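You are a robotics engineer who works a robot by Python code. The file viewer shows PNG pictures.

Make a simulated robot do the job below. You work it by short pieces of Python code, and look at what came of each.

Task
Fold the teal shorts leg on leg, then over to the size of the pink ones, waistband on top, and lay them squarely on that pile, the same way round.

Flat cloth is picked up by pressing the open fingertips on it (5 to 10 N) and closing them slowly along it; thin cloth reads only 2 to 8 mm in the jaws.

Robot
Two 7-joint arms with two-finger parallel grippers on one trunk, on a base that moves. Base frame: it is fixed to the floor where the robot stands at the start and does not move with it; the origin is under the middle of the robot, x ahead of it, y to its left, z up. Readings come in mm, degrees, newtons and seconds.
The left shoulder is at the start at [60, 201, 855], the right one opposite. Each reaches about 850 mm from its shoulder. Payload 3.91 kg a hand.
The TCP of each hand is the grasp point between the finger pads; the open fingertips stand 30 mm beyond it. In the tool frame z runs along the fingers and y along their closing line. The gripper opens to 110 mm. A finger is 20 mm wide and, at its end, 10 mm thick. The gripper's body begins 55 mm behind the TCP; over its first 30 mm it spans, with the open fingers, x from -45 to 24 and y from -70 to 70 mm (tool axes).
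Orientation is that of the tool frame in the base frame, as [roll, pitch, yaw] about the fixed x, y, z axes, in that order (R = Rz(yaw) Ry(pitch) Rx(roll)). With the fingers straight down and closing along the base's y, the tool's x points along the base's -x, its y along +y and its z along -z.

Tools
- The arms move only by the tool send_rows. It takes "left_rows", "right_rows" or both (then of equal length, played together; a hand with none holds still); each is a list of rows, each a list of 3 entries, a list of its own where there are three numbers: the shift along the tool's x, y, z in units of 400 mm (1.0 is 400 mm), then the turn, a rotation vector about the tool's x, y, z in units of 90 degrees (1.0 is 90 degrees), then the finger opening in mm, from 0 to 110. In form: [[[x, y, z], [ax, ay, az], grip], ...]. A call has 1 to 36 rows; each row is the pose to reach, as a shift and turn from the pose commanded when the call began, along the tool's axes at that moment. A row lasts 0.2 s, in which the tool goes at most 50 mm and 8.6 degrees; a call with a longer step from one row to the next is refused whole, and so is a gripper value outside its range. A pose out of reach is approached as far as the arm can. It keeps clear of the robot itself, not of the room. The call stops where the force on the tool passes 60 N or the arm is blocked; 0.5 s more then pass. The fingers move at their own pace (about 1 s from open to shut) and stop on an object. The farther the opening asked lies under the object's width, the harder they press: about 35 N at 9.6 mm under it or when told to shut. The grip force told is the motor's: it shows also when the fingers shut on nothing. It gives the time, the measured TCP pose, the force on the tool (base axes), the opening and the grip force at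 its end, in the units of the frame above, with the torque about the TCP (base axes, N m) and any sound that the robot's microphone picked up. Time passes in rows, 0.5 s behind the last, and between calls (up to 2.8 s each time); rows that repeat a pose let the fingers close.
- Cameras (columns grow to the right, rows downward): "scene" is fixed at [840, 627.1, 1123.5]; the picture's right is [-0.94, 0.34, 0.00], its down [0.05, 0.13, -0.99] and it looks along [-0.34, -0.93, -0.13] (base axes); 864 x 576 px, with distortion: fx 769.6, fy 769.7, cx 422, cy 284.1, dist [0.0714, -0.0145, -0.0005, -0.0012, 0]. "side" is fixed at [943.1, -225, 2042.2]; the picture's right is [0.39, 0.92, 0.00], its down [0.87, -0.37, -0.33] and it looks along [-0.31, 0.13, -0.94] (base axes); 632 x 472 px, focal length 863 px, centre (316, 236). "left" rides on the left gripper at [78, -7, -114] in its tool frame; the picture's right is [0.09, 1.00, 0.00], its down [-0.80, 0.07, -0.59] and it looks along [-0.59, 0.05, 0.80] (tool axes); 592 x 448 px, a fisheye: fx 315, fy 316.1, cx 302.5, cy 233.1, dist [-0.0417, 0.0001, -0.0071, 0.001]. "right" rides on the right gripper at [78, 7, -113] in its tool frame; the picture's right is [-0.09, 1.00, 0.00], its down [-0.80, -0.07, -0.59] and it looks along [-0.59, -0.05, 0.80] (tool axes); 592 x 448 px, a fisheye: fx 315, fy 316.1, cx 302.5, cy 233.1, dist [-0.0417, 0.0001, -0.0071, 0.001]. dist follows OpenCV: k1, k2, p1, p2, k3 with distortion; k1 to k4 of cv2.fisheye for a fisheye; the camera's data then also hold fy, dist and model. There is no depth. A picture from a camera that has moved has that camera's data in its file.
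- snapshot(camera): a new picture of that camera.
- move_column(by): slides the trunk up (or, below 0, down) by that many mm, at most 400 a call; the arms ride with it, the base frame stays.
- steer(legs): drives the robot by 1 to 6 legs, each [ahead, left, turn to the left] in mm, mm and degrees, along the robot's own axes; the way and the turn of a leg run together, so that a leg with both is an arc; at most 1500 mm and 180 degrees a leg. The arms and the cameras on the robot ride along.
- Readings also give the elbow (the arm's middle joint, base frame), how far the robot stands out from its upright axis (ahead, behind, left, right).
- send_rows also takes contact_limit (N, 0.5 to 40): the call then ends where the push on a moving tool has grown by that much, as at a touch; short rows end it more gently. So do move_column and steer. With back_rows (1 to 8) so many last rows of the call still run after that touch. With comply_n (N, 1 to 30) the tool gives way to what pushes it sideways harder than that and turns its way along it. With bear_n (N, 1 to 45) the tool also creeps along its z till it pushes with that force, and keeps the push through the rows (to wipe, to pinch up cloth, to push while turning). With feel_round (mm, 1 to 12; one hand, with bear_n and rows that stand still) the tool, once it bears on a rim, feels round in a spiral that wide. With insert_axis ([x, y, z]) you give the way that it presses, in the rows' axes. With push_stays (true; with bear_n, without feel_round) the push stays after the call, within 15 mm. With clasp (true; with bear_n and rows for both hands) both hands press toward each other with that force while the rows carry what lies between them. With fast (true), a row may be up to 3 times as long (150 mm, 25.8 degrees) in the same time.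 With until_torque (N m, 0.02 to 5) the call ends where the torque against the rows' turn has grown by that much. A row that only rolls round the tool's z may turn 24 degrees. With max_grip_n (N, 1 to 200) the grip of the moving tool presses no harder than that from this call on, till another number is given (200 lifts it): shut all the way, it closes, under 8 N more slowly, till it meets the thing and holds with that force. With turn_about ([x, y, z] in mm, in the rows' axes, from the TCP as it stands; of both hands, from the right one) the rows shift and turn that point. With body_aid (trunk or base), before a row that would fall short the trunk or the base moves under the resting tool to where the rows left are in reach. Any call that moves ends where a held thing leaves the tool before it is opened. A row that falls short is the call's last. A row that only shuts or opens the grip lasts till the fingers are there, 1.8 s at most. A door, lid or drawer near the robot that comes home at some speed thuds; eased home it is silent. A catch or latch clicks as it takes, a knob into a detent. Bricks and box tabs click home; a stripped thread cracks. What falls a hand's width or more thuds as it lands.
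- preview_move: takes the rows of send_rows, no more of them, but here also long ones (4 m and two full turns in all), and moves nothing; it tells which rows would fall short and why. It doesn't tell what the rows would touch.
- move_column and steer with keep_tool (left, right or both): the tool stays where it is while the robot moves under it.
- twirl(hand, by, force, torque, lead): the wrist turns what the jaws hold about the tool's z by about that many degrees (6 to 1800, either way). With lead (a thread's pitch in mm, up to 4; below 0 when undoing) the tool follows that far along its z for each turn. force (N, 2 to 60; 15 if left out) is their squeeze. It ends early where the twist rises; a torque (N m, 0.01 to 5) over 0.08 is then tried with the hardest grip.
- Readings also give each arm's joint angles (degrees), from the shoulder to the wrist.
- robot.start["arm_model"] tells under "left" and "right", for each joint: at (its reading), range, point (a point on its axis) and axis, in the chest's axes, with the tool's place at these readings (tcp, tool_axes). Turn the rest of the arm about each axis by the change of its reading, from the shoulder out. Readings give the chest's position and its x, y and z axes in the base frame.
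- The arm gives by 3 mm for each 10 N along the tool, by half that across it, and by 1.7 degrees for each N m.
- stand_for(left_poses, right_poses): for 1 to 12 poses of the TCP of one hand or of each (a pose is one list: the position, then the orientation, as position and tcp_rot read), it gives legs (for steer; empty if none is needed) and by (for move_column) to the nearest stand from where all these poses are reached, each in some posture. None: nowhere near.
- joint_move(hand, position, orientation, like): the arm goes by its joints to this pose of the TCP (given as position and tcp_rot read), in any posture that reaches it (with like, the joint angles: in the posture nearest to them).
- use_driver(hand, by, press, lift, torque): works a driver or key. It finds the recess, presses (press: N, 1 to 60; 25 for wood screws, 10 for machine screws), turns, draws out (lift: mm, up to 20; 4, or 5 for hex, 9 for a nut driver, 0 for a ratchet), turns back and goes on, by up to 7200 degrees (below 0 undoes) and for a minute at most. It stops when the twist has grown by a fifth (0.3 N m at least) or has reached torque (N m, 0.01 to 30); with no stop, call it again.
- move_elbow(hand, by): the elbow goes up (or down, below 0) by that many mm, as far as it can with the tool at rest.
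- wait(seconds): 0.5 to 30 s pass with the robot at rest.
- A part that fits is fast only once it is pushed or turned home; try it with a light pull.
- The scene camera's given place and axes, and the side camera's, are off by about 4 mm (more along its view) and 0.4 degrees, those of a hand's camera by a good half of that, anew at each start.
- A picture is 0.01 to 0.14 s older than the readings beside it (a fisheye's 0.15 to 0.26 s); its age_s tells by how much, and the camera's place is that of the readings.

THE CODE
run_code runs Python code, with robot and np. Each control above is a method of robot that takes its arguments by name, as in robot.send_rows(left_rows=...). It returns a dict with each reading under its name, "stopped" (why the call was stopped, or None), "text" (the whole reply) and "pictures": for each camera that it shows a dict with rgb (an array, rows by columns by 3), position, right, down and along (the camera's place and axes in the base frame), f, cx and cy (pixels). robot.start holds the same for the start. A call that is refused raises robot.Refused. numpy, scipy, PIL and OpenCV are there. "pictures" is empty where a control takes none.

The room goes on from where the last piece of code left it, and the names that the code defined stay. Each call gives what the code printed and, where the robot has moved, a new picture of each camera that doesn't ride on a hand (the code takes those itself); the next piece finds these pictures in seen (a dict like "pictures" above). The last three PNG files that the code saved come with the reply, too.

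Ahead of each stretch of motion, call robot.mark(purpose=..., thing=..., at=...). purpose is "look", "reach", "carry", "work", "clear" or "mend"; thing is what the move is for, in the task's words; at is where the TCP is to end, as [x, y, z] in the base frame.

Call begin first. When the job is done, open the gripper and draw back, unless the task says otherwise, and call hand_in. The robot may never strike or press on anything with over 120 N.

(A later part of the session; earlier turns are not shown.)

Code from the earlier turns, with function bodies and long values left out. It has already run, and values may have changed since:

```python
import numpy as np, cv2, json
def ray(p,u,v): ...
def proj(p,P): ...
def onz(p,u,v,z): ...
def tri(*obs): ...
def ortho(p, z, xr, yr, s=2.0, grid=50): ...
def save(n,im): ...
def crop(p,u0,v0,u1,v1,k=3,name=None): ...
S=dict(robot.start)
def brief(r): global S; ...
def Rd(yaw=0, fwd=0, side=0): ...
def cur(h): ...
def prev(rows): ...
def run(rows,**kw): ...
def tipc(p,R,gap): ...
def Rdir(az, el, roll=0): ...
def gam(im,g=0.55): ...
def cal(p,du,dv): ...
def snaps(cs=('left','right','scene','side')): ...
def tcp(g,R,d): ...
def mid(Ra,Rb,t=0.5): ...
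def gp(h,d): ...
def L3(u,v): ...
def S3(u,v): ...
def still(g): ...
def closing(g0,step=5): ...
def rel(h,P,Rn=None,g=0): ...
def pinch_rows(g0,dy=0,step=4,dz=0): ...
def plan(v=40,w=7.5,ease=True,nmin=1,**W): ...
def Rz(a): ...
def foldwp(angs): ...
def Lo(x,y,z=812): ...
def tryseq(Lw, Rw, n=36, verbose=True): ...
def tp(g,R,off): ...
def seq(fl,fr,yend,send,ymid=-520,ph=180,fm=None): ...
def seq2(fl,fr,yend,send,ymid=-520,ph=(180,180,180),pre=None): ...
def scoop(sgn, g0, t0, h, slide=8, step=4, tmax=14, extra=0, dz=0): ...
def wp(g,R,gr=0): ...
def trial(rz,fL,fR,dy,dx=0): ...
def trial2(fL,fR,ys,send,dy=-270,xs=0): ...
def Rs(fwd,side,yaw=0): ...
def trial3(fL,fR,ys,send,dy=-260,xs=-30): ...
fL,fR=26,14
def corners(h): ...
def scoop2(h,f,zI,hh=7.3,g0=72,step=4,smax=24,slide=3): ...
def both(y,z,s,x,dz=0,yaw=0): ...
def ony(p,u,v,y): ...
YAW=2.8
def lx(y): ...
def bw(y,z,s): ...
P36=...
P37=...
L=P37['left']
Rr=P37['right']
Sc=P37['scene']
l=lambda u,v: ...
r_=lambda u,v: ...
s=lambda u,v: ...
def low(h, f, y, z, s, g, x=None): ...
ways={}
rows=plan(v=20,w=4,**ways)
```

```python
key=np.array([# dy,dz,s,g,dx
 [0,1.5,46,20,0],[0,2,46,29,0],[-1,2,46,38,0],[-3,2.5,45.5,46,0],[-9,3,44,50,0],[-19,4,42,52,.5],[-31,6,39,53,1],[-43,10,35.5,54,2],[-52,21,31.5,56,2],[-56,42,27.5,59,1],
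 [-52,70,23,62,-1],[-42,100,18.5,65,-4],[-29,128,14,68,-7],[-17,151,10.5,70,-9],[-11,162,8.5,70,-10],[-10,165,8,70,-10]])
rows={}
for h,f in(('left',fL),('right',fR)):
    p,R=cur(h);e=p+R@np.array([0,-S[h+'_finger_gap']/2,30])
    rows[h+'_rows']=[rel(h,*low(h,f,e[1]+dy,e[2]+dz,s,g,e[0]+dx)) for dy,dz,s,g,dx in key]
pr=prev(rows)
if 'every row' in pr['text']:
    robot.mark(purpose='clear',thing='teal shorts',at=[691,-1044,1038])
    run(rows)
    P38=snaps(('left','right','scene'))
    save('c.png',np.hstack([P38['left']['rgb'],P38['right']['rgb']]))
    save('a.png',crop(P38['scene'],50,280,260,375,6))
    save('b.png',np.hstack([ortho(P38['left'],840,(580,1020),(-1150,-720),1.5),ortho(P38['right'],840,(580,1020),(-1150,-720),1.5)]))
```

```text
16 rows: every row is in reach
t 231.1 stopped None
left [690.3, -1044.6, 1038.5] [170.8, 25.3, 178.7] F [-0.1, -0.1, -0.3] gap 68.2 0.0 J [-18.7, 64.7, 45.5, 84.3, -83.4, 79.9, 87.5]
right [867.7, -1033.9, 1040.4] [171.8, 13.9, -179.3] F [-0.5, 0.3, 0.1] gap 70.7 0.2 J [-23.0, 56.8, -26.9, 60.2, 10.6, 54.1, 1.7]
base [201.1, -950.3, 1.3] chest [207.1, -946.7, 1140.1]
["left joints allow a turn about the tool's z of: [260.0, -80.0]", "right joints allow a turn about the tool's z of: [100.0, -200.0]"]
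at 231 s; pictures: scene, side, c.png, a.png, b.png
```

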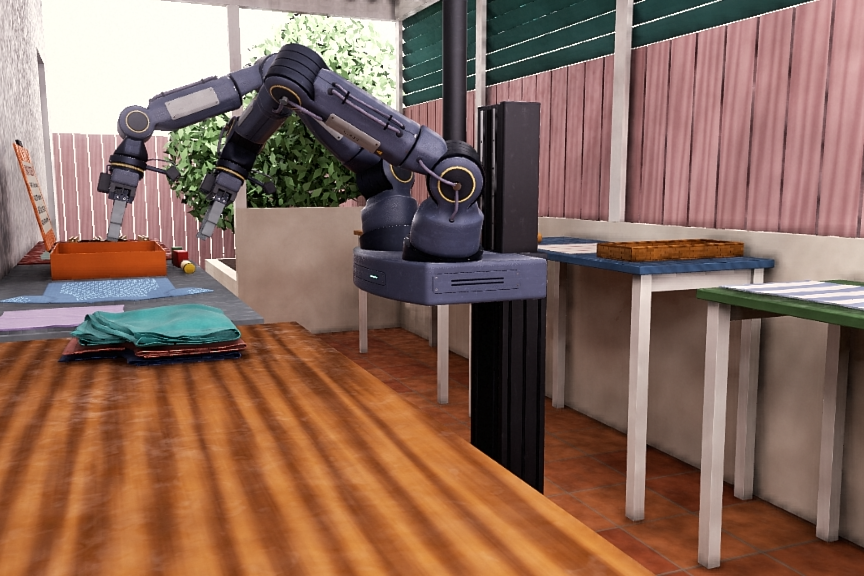

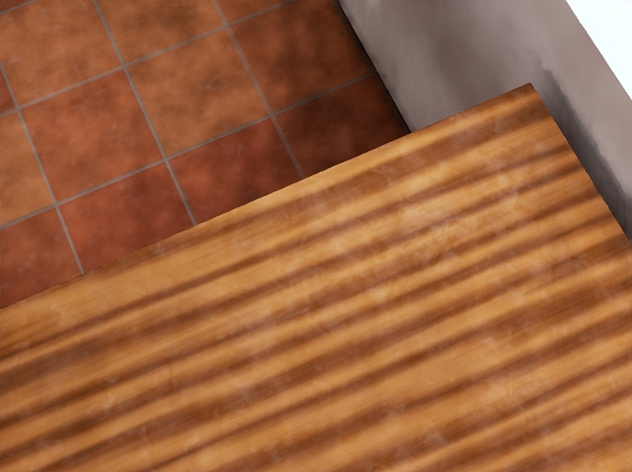

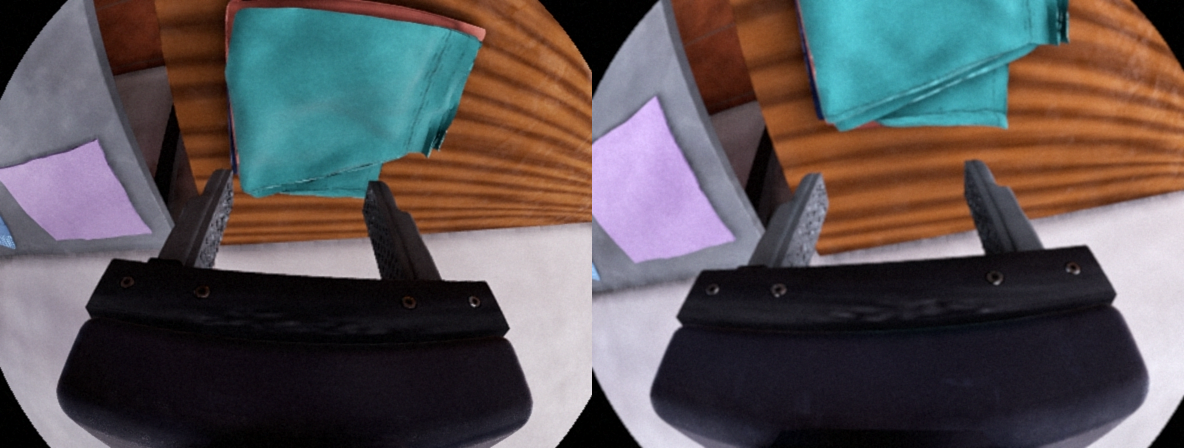

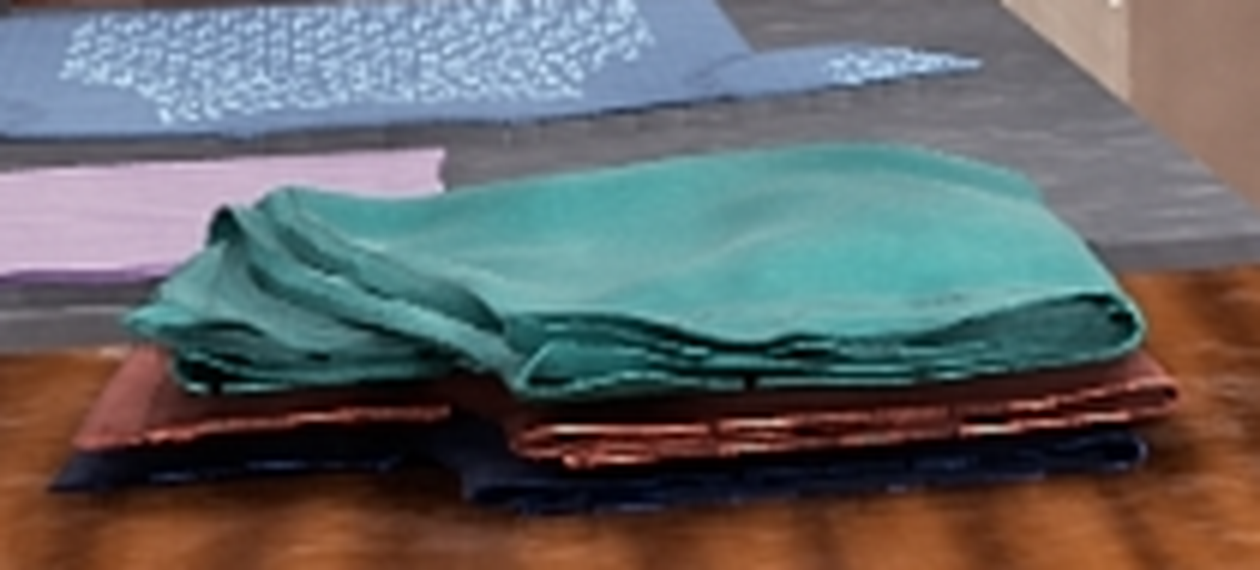

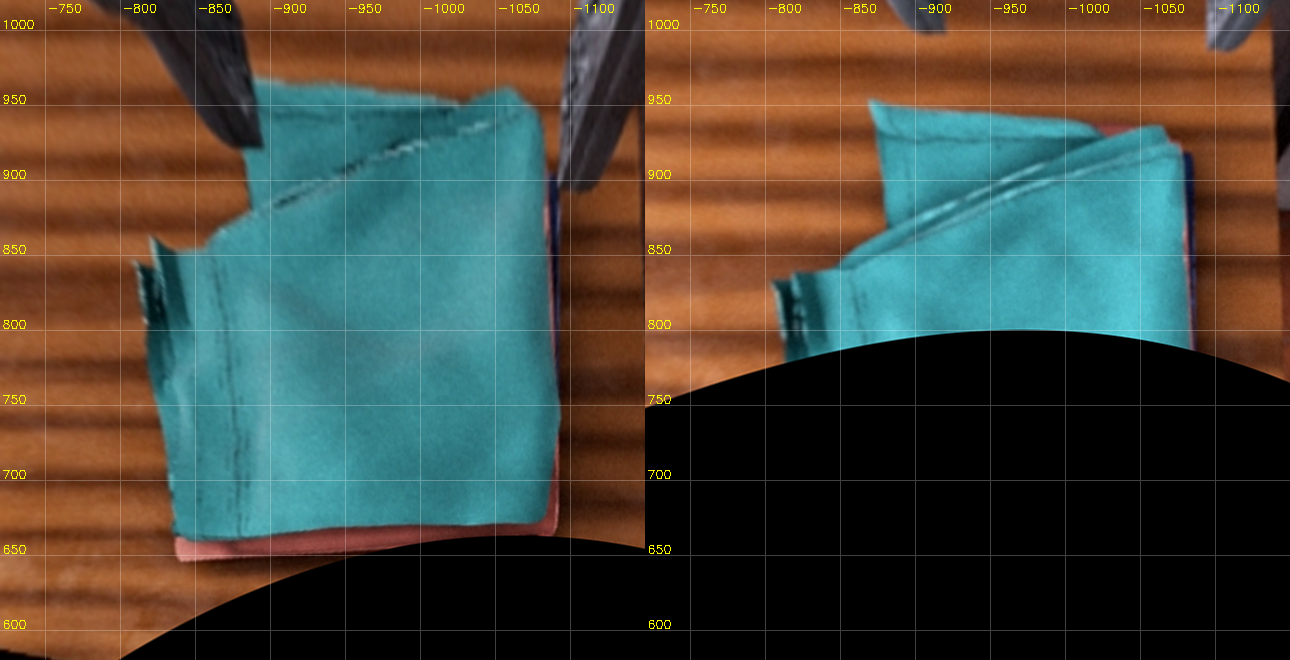

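```python
Sc=P38['scene']
for n,(u,v),y in [('fold top',(830,145),-1065),('fold top far',(290,188),-1060),('fold mid',(480,192),-1065),('ridge',(820,190),-950),('ridge2',(820,190),-900),('waist near top',(1090,292),-838),('waist mid',(760,338),-830),('waist bottom',(760,388),-820),('pink top',(760,425),-817)]:
    print(n,ony(Sc,50+u/6,280+v/6,y))
save('a.png',crop(P38['left'],200,0,510,220,4))
save('b.png',crop(P38['right'],190,0,500,160,4))
save('c.png',gam(crop(P37['left'],230,20,480,220,5)))
```

```text
fold top [  734.4 -1065.    867.7]
fold top far [  908.2 -1060.    863.2]
fold mid [  849.2 -1065.    857.6]
ridge [ 745.3 -950.   870.3]
ridge2 [ 748.3 -900.   878.3]
waist near top [ 672.7 -838.   851.2]
waist mid [ 771.4 -830.   845. ]
waist bottom [ 772.5 -820.   831.5]
pink top [ 773.  -817.   820.8]
at 231 s; pictures: a.png, b.png, c.png
```

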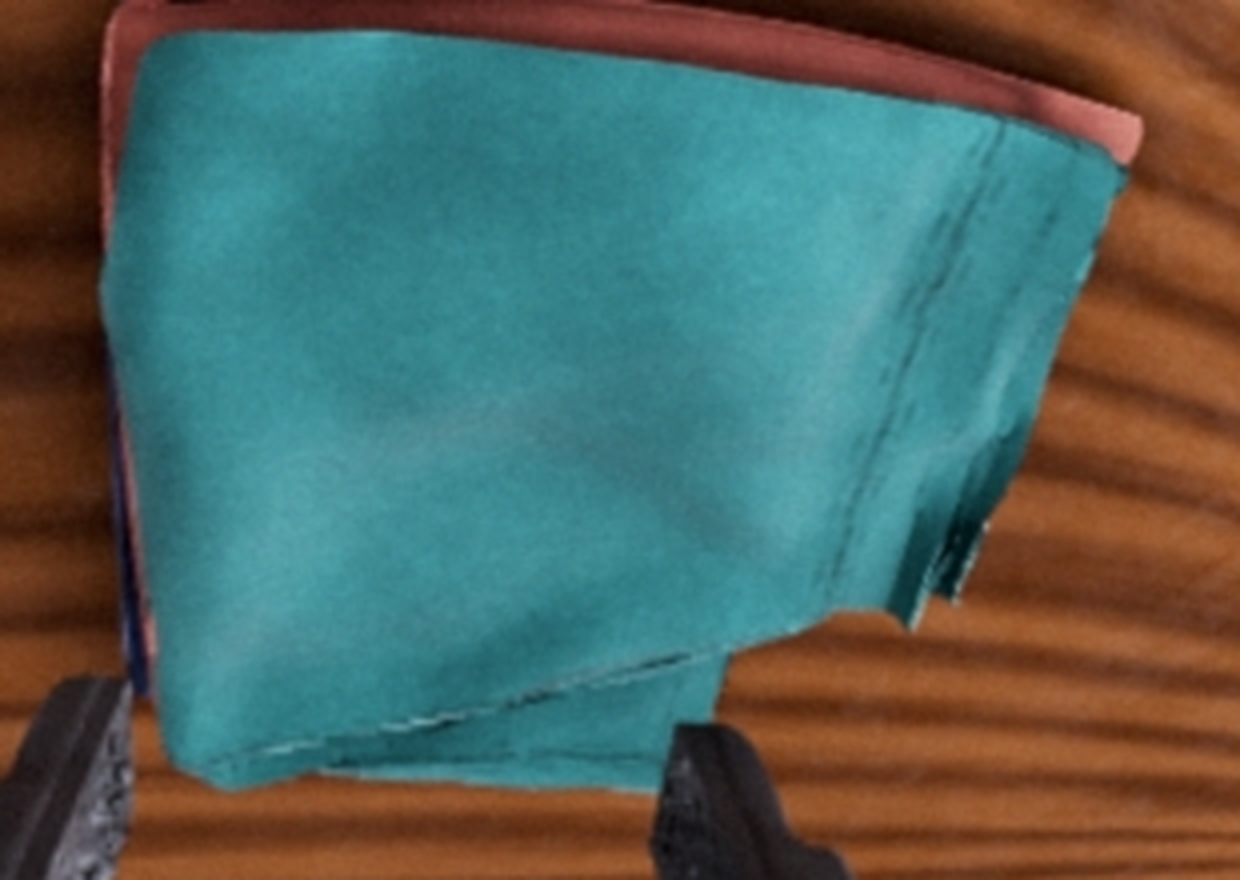

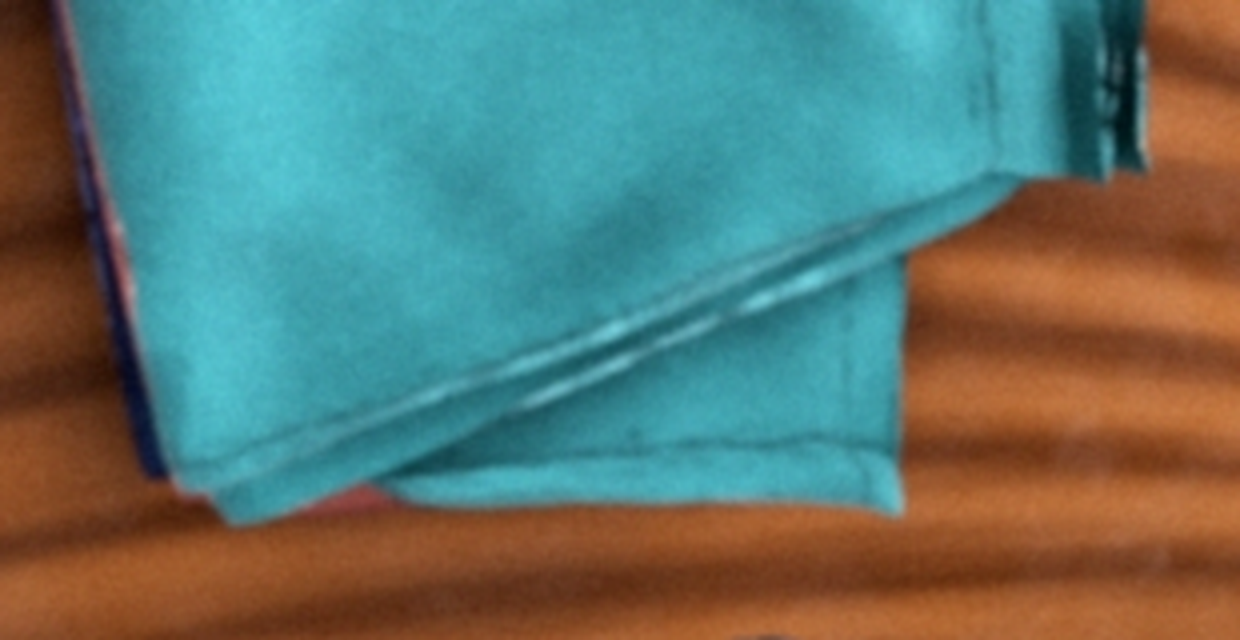

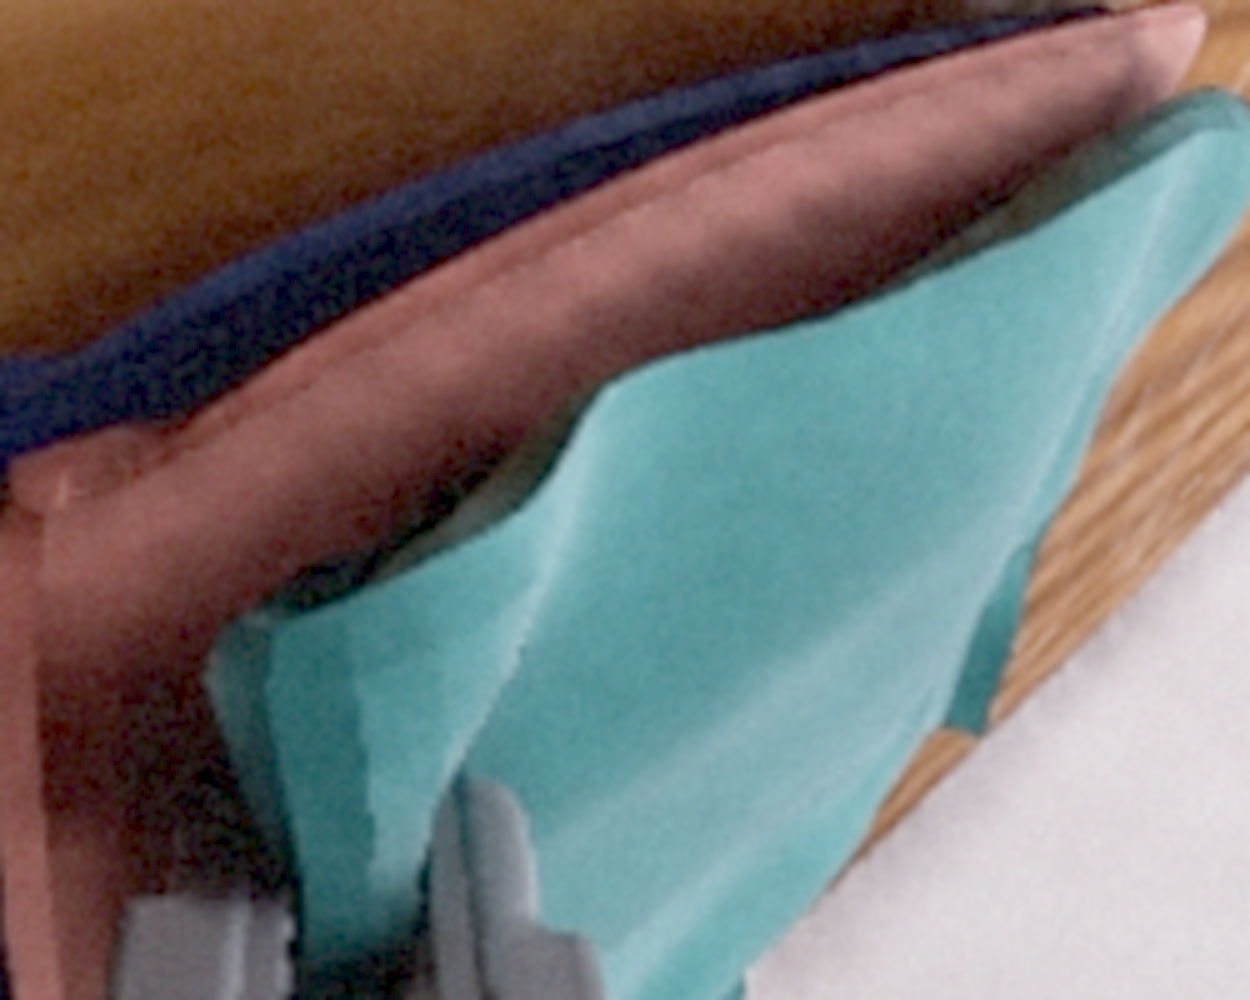

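```python
def tealmask(p):
    a=p['rgb'].astype(int);m=((a[...,1]>a[...,0]+12)&(a[...,2]>a[...,0]+8)&(abs(a[...,1]-a[...,2])<40)).astype(np.uint8)
    return cv2.dilate(m,np.ones((2,2),np.uint8))
views=[P37['left'],P37['right'],P38['scene'],P38['left'],P38['right']]
xs=np.arange(680,941,20);ys=np.arange(-840,-1081,-20);zs=np.arange(835,910,1.)
H=np.zeros((len(xs),len(ys)))
ms=[tealmask(v) for v in views]
for i,x in enumerate(xs):
    for j,y in enumerate(ys):
        ok=np.ones(len(zs),bool)
        for k,(v,m) in enumerate(zip(views,ms)):
            if k<2 and y<-1000: continue
            uv=proj(v,np.stack([np.full_like(zs,x),np.full_like(zs,y),zs],-1)).round().astype(int)
            ins=(uv[:,0]>=0)&(uv[:,0]<m.shape[1])&(uv[:,1]>=0)&(uv[:,1]<m.shape[0])
            u=np.clip(uv[:,0],0,m.shape[1]-1);w=np.clip(uv[:,1],0,m.shape[0]-1)
            if k!=2: ins&=~((w>160)&(u>240)&(u<365)&(k<2))&(w<250)
            ok&=(~ins)|(m[w,u]>0)
        H[i,j]=zs[ok].max() if ok.any() else 0
print('    ',ys)
for i in range(len(xs)-1,-1,-1): print(xs[i],H[i].astype(int))
```

```text
[ -840  -860  -880  -900  -920  -940  -960  -980 -1000 -1020 -1040 -1060
 -1080]
940 [  0   0   0 855 851 850 848 845 843   0   0 836   0]
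920 [  0   0 841 857 862 867 865 862 860 865 862 859 835]
900 [  0   0   0 851 865 864 877 875 873 870 867 864 858]
880 [  0   0 839 849 857 867 876 871 868 893 892 896 843]
860 [  0 835 851 855 857 863 869 874 871 908 906 909   0]
840 [843 849 853 856 859 861 873 871 874 909 909 909 842]
820 [854 861 853 857 861 863 864 875 891 909 909 909 850]
800 [850 856 862 857 861 865 868 870 899 909 909 909 858]
780 [846 852 859 865 861 865 869 871 908 909 909 909 904]
760 [845 850 855 862 868 866 869 873 875 908 907 905 904]
740 [844 849 854 858 864 871 874 873 877 909 906 904 901]
720 [845 847 852 857 862 867 874 880 877 908 905 903 900]
700 [849 851 853 856 860 866 870 876 874 905 902 900 897]
680 [847 855 857 860 862 865 869 870 869 866 863 860 859]
at 231 s; pictures: none, as the robot has not moved
```

```python
rows=plan(v=35,w=6,left=[wp((590,-900,1020),Rs(20,0,2),70)],right=[wp((640,-1150,1030),Rs(14,8,2),70)])
pr=prev(rows)
if 'every row' in pr['text']:
    robot.mark(purpose='clear',thing='teal shorts',at=[580,-900,1048])
    run(rows)
    P39=snaps(('left','right','scene'))
    save('c.png',np.hstack([P39['left']['rgb'],P39['right']['rgb']]))
    save('a.png',crop(P39['scene'],50,280,260,375,6))
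    save('b.png',np.hstack([ortho(P39['left'],840,(580,1020),(-1150,-720),1.5),ortho(P39['right'],840,(580,1020),(-1150,-720),1.5)]))
```

```text
10 rows: every row is in reach
t 234.1 stopped None
left [580.2, -900.0, 1047.1] [-179.9, 20.5, -177.9] F [-0.1, -0.3, 0.2] gap 68.2 0.0 J [9.1, 41.2, 59.4, 123.3, -76.5, 66.3, 95.3]
right [633.7, -1153.4, 1058.0] [171.8, 14.1, -179.8] F [-0.6, 0.6, 0.1] gap 70.7 0.1 J [-33.5, 16.4, -38.9, 117.9, -1.0, 34.2, -4.6]
base [201.1, -950.3, 1.3] chest [206.6, -946.5, 1139.2]
["left joints allow a turn about the tool's z of: [270.0, -80.0]", "right joints allow a turn about the tool's z of: [230.0, -190.0]"]
at 234 s; pictures: scene, side, c.png, a.png, b.png
```

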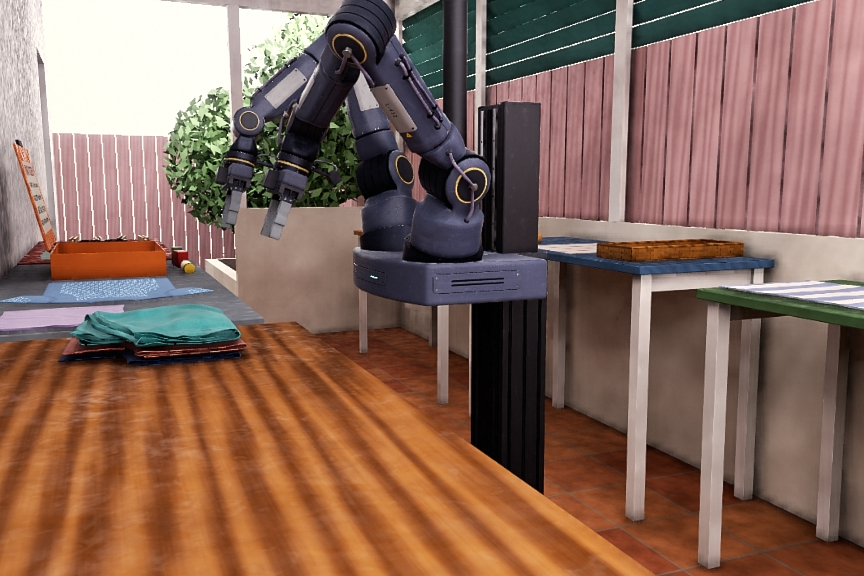

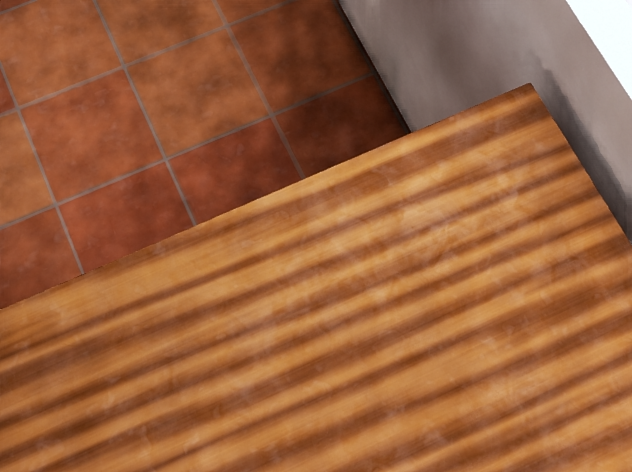

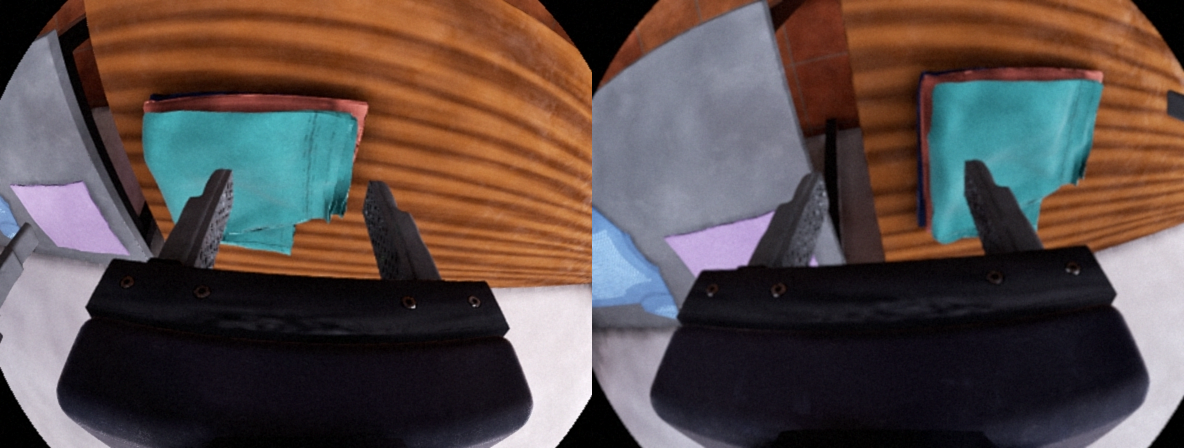

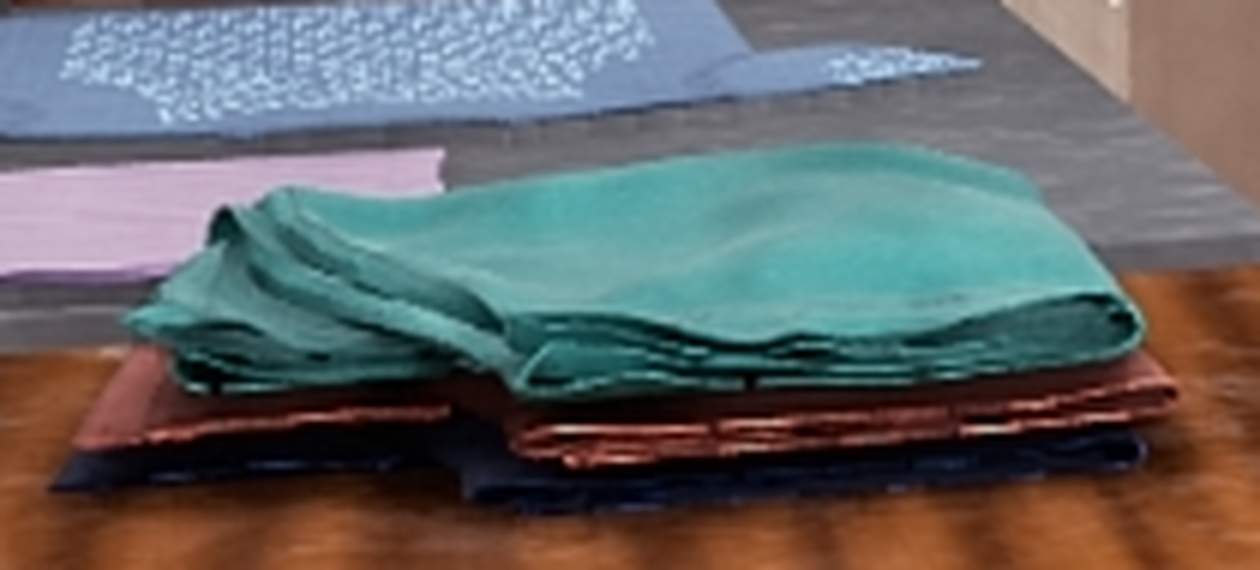

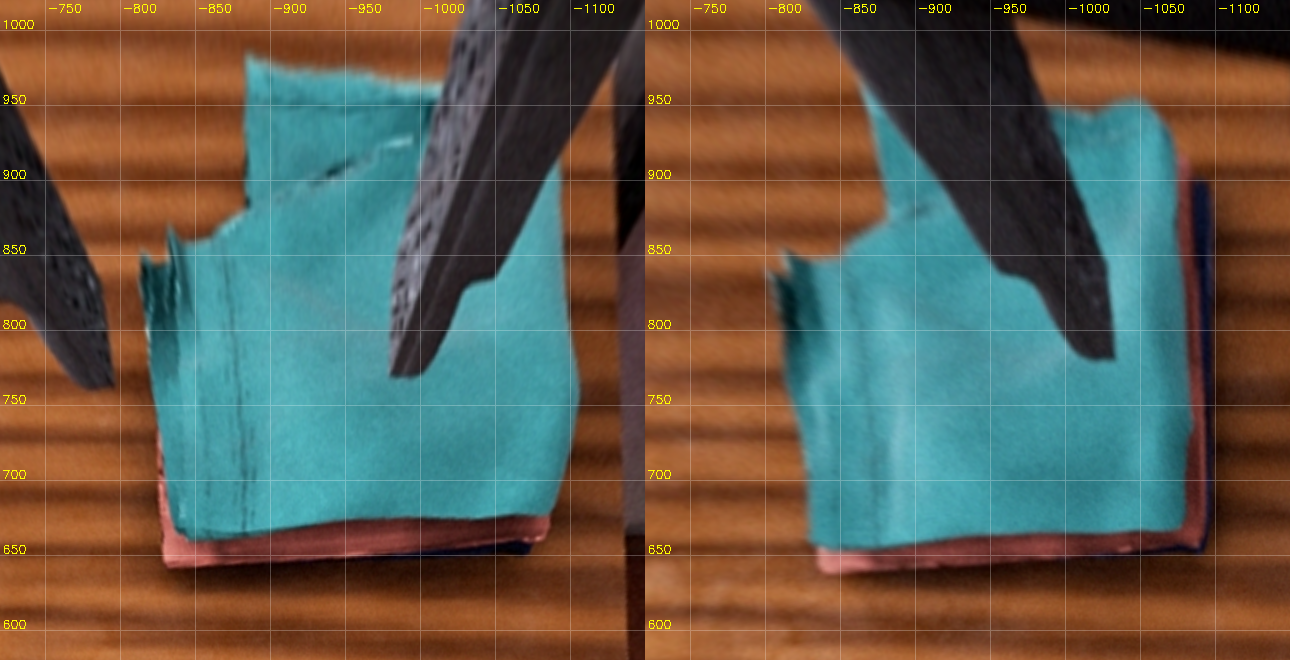

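Request:
hand_in()

```text
Handed in.
```

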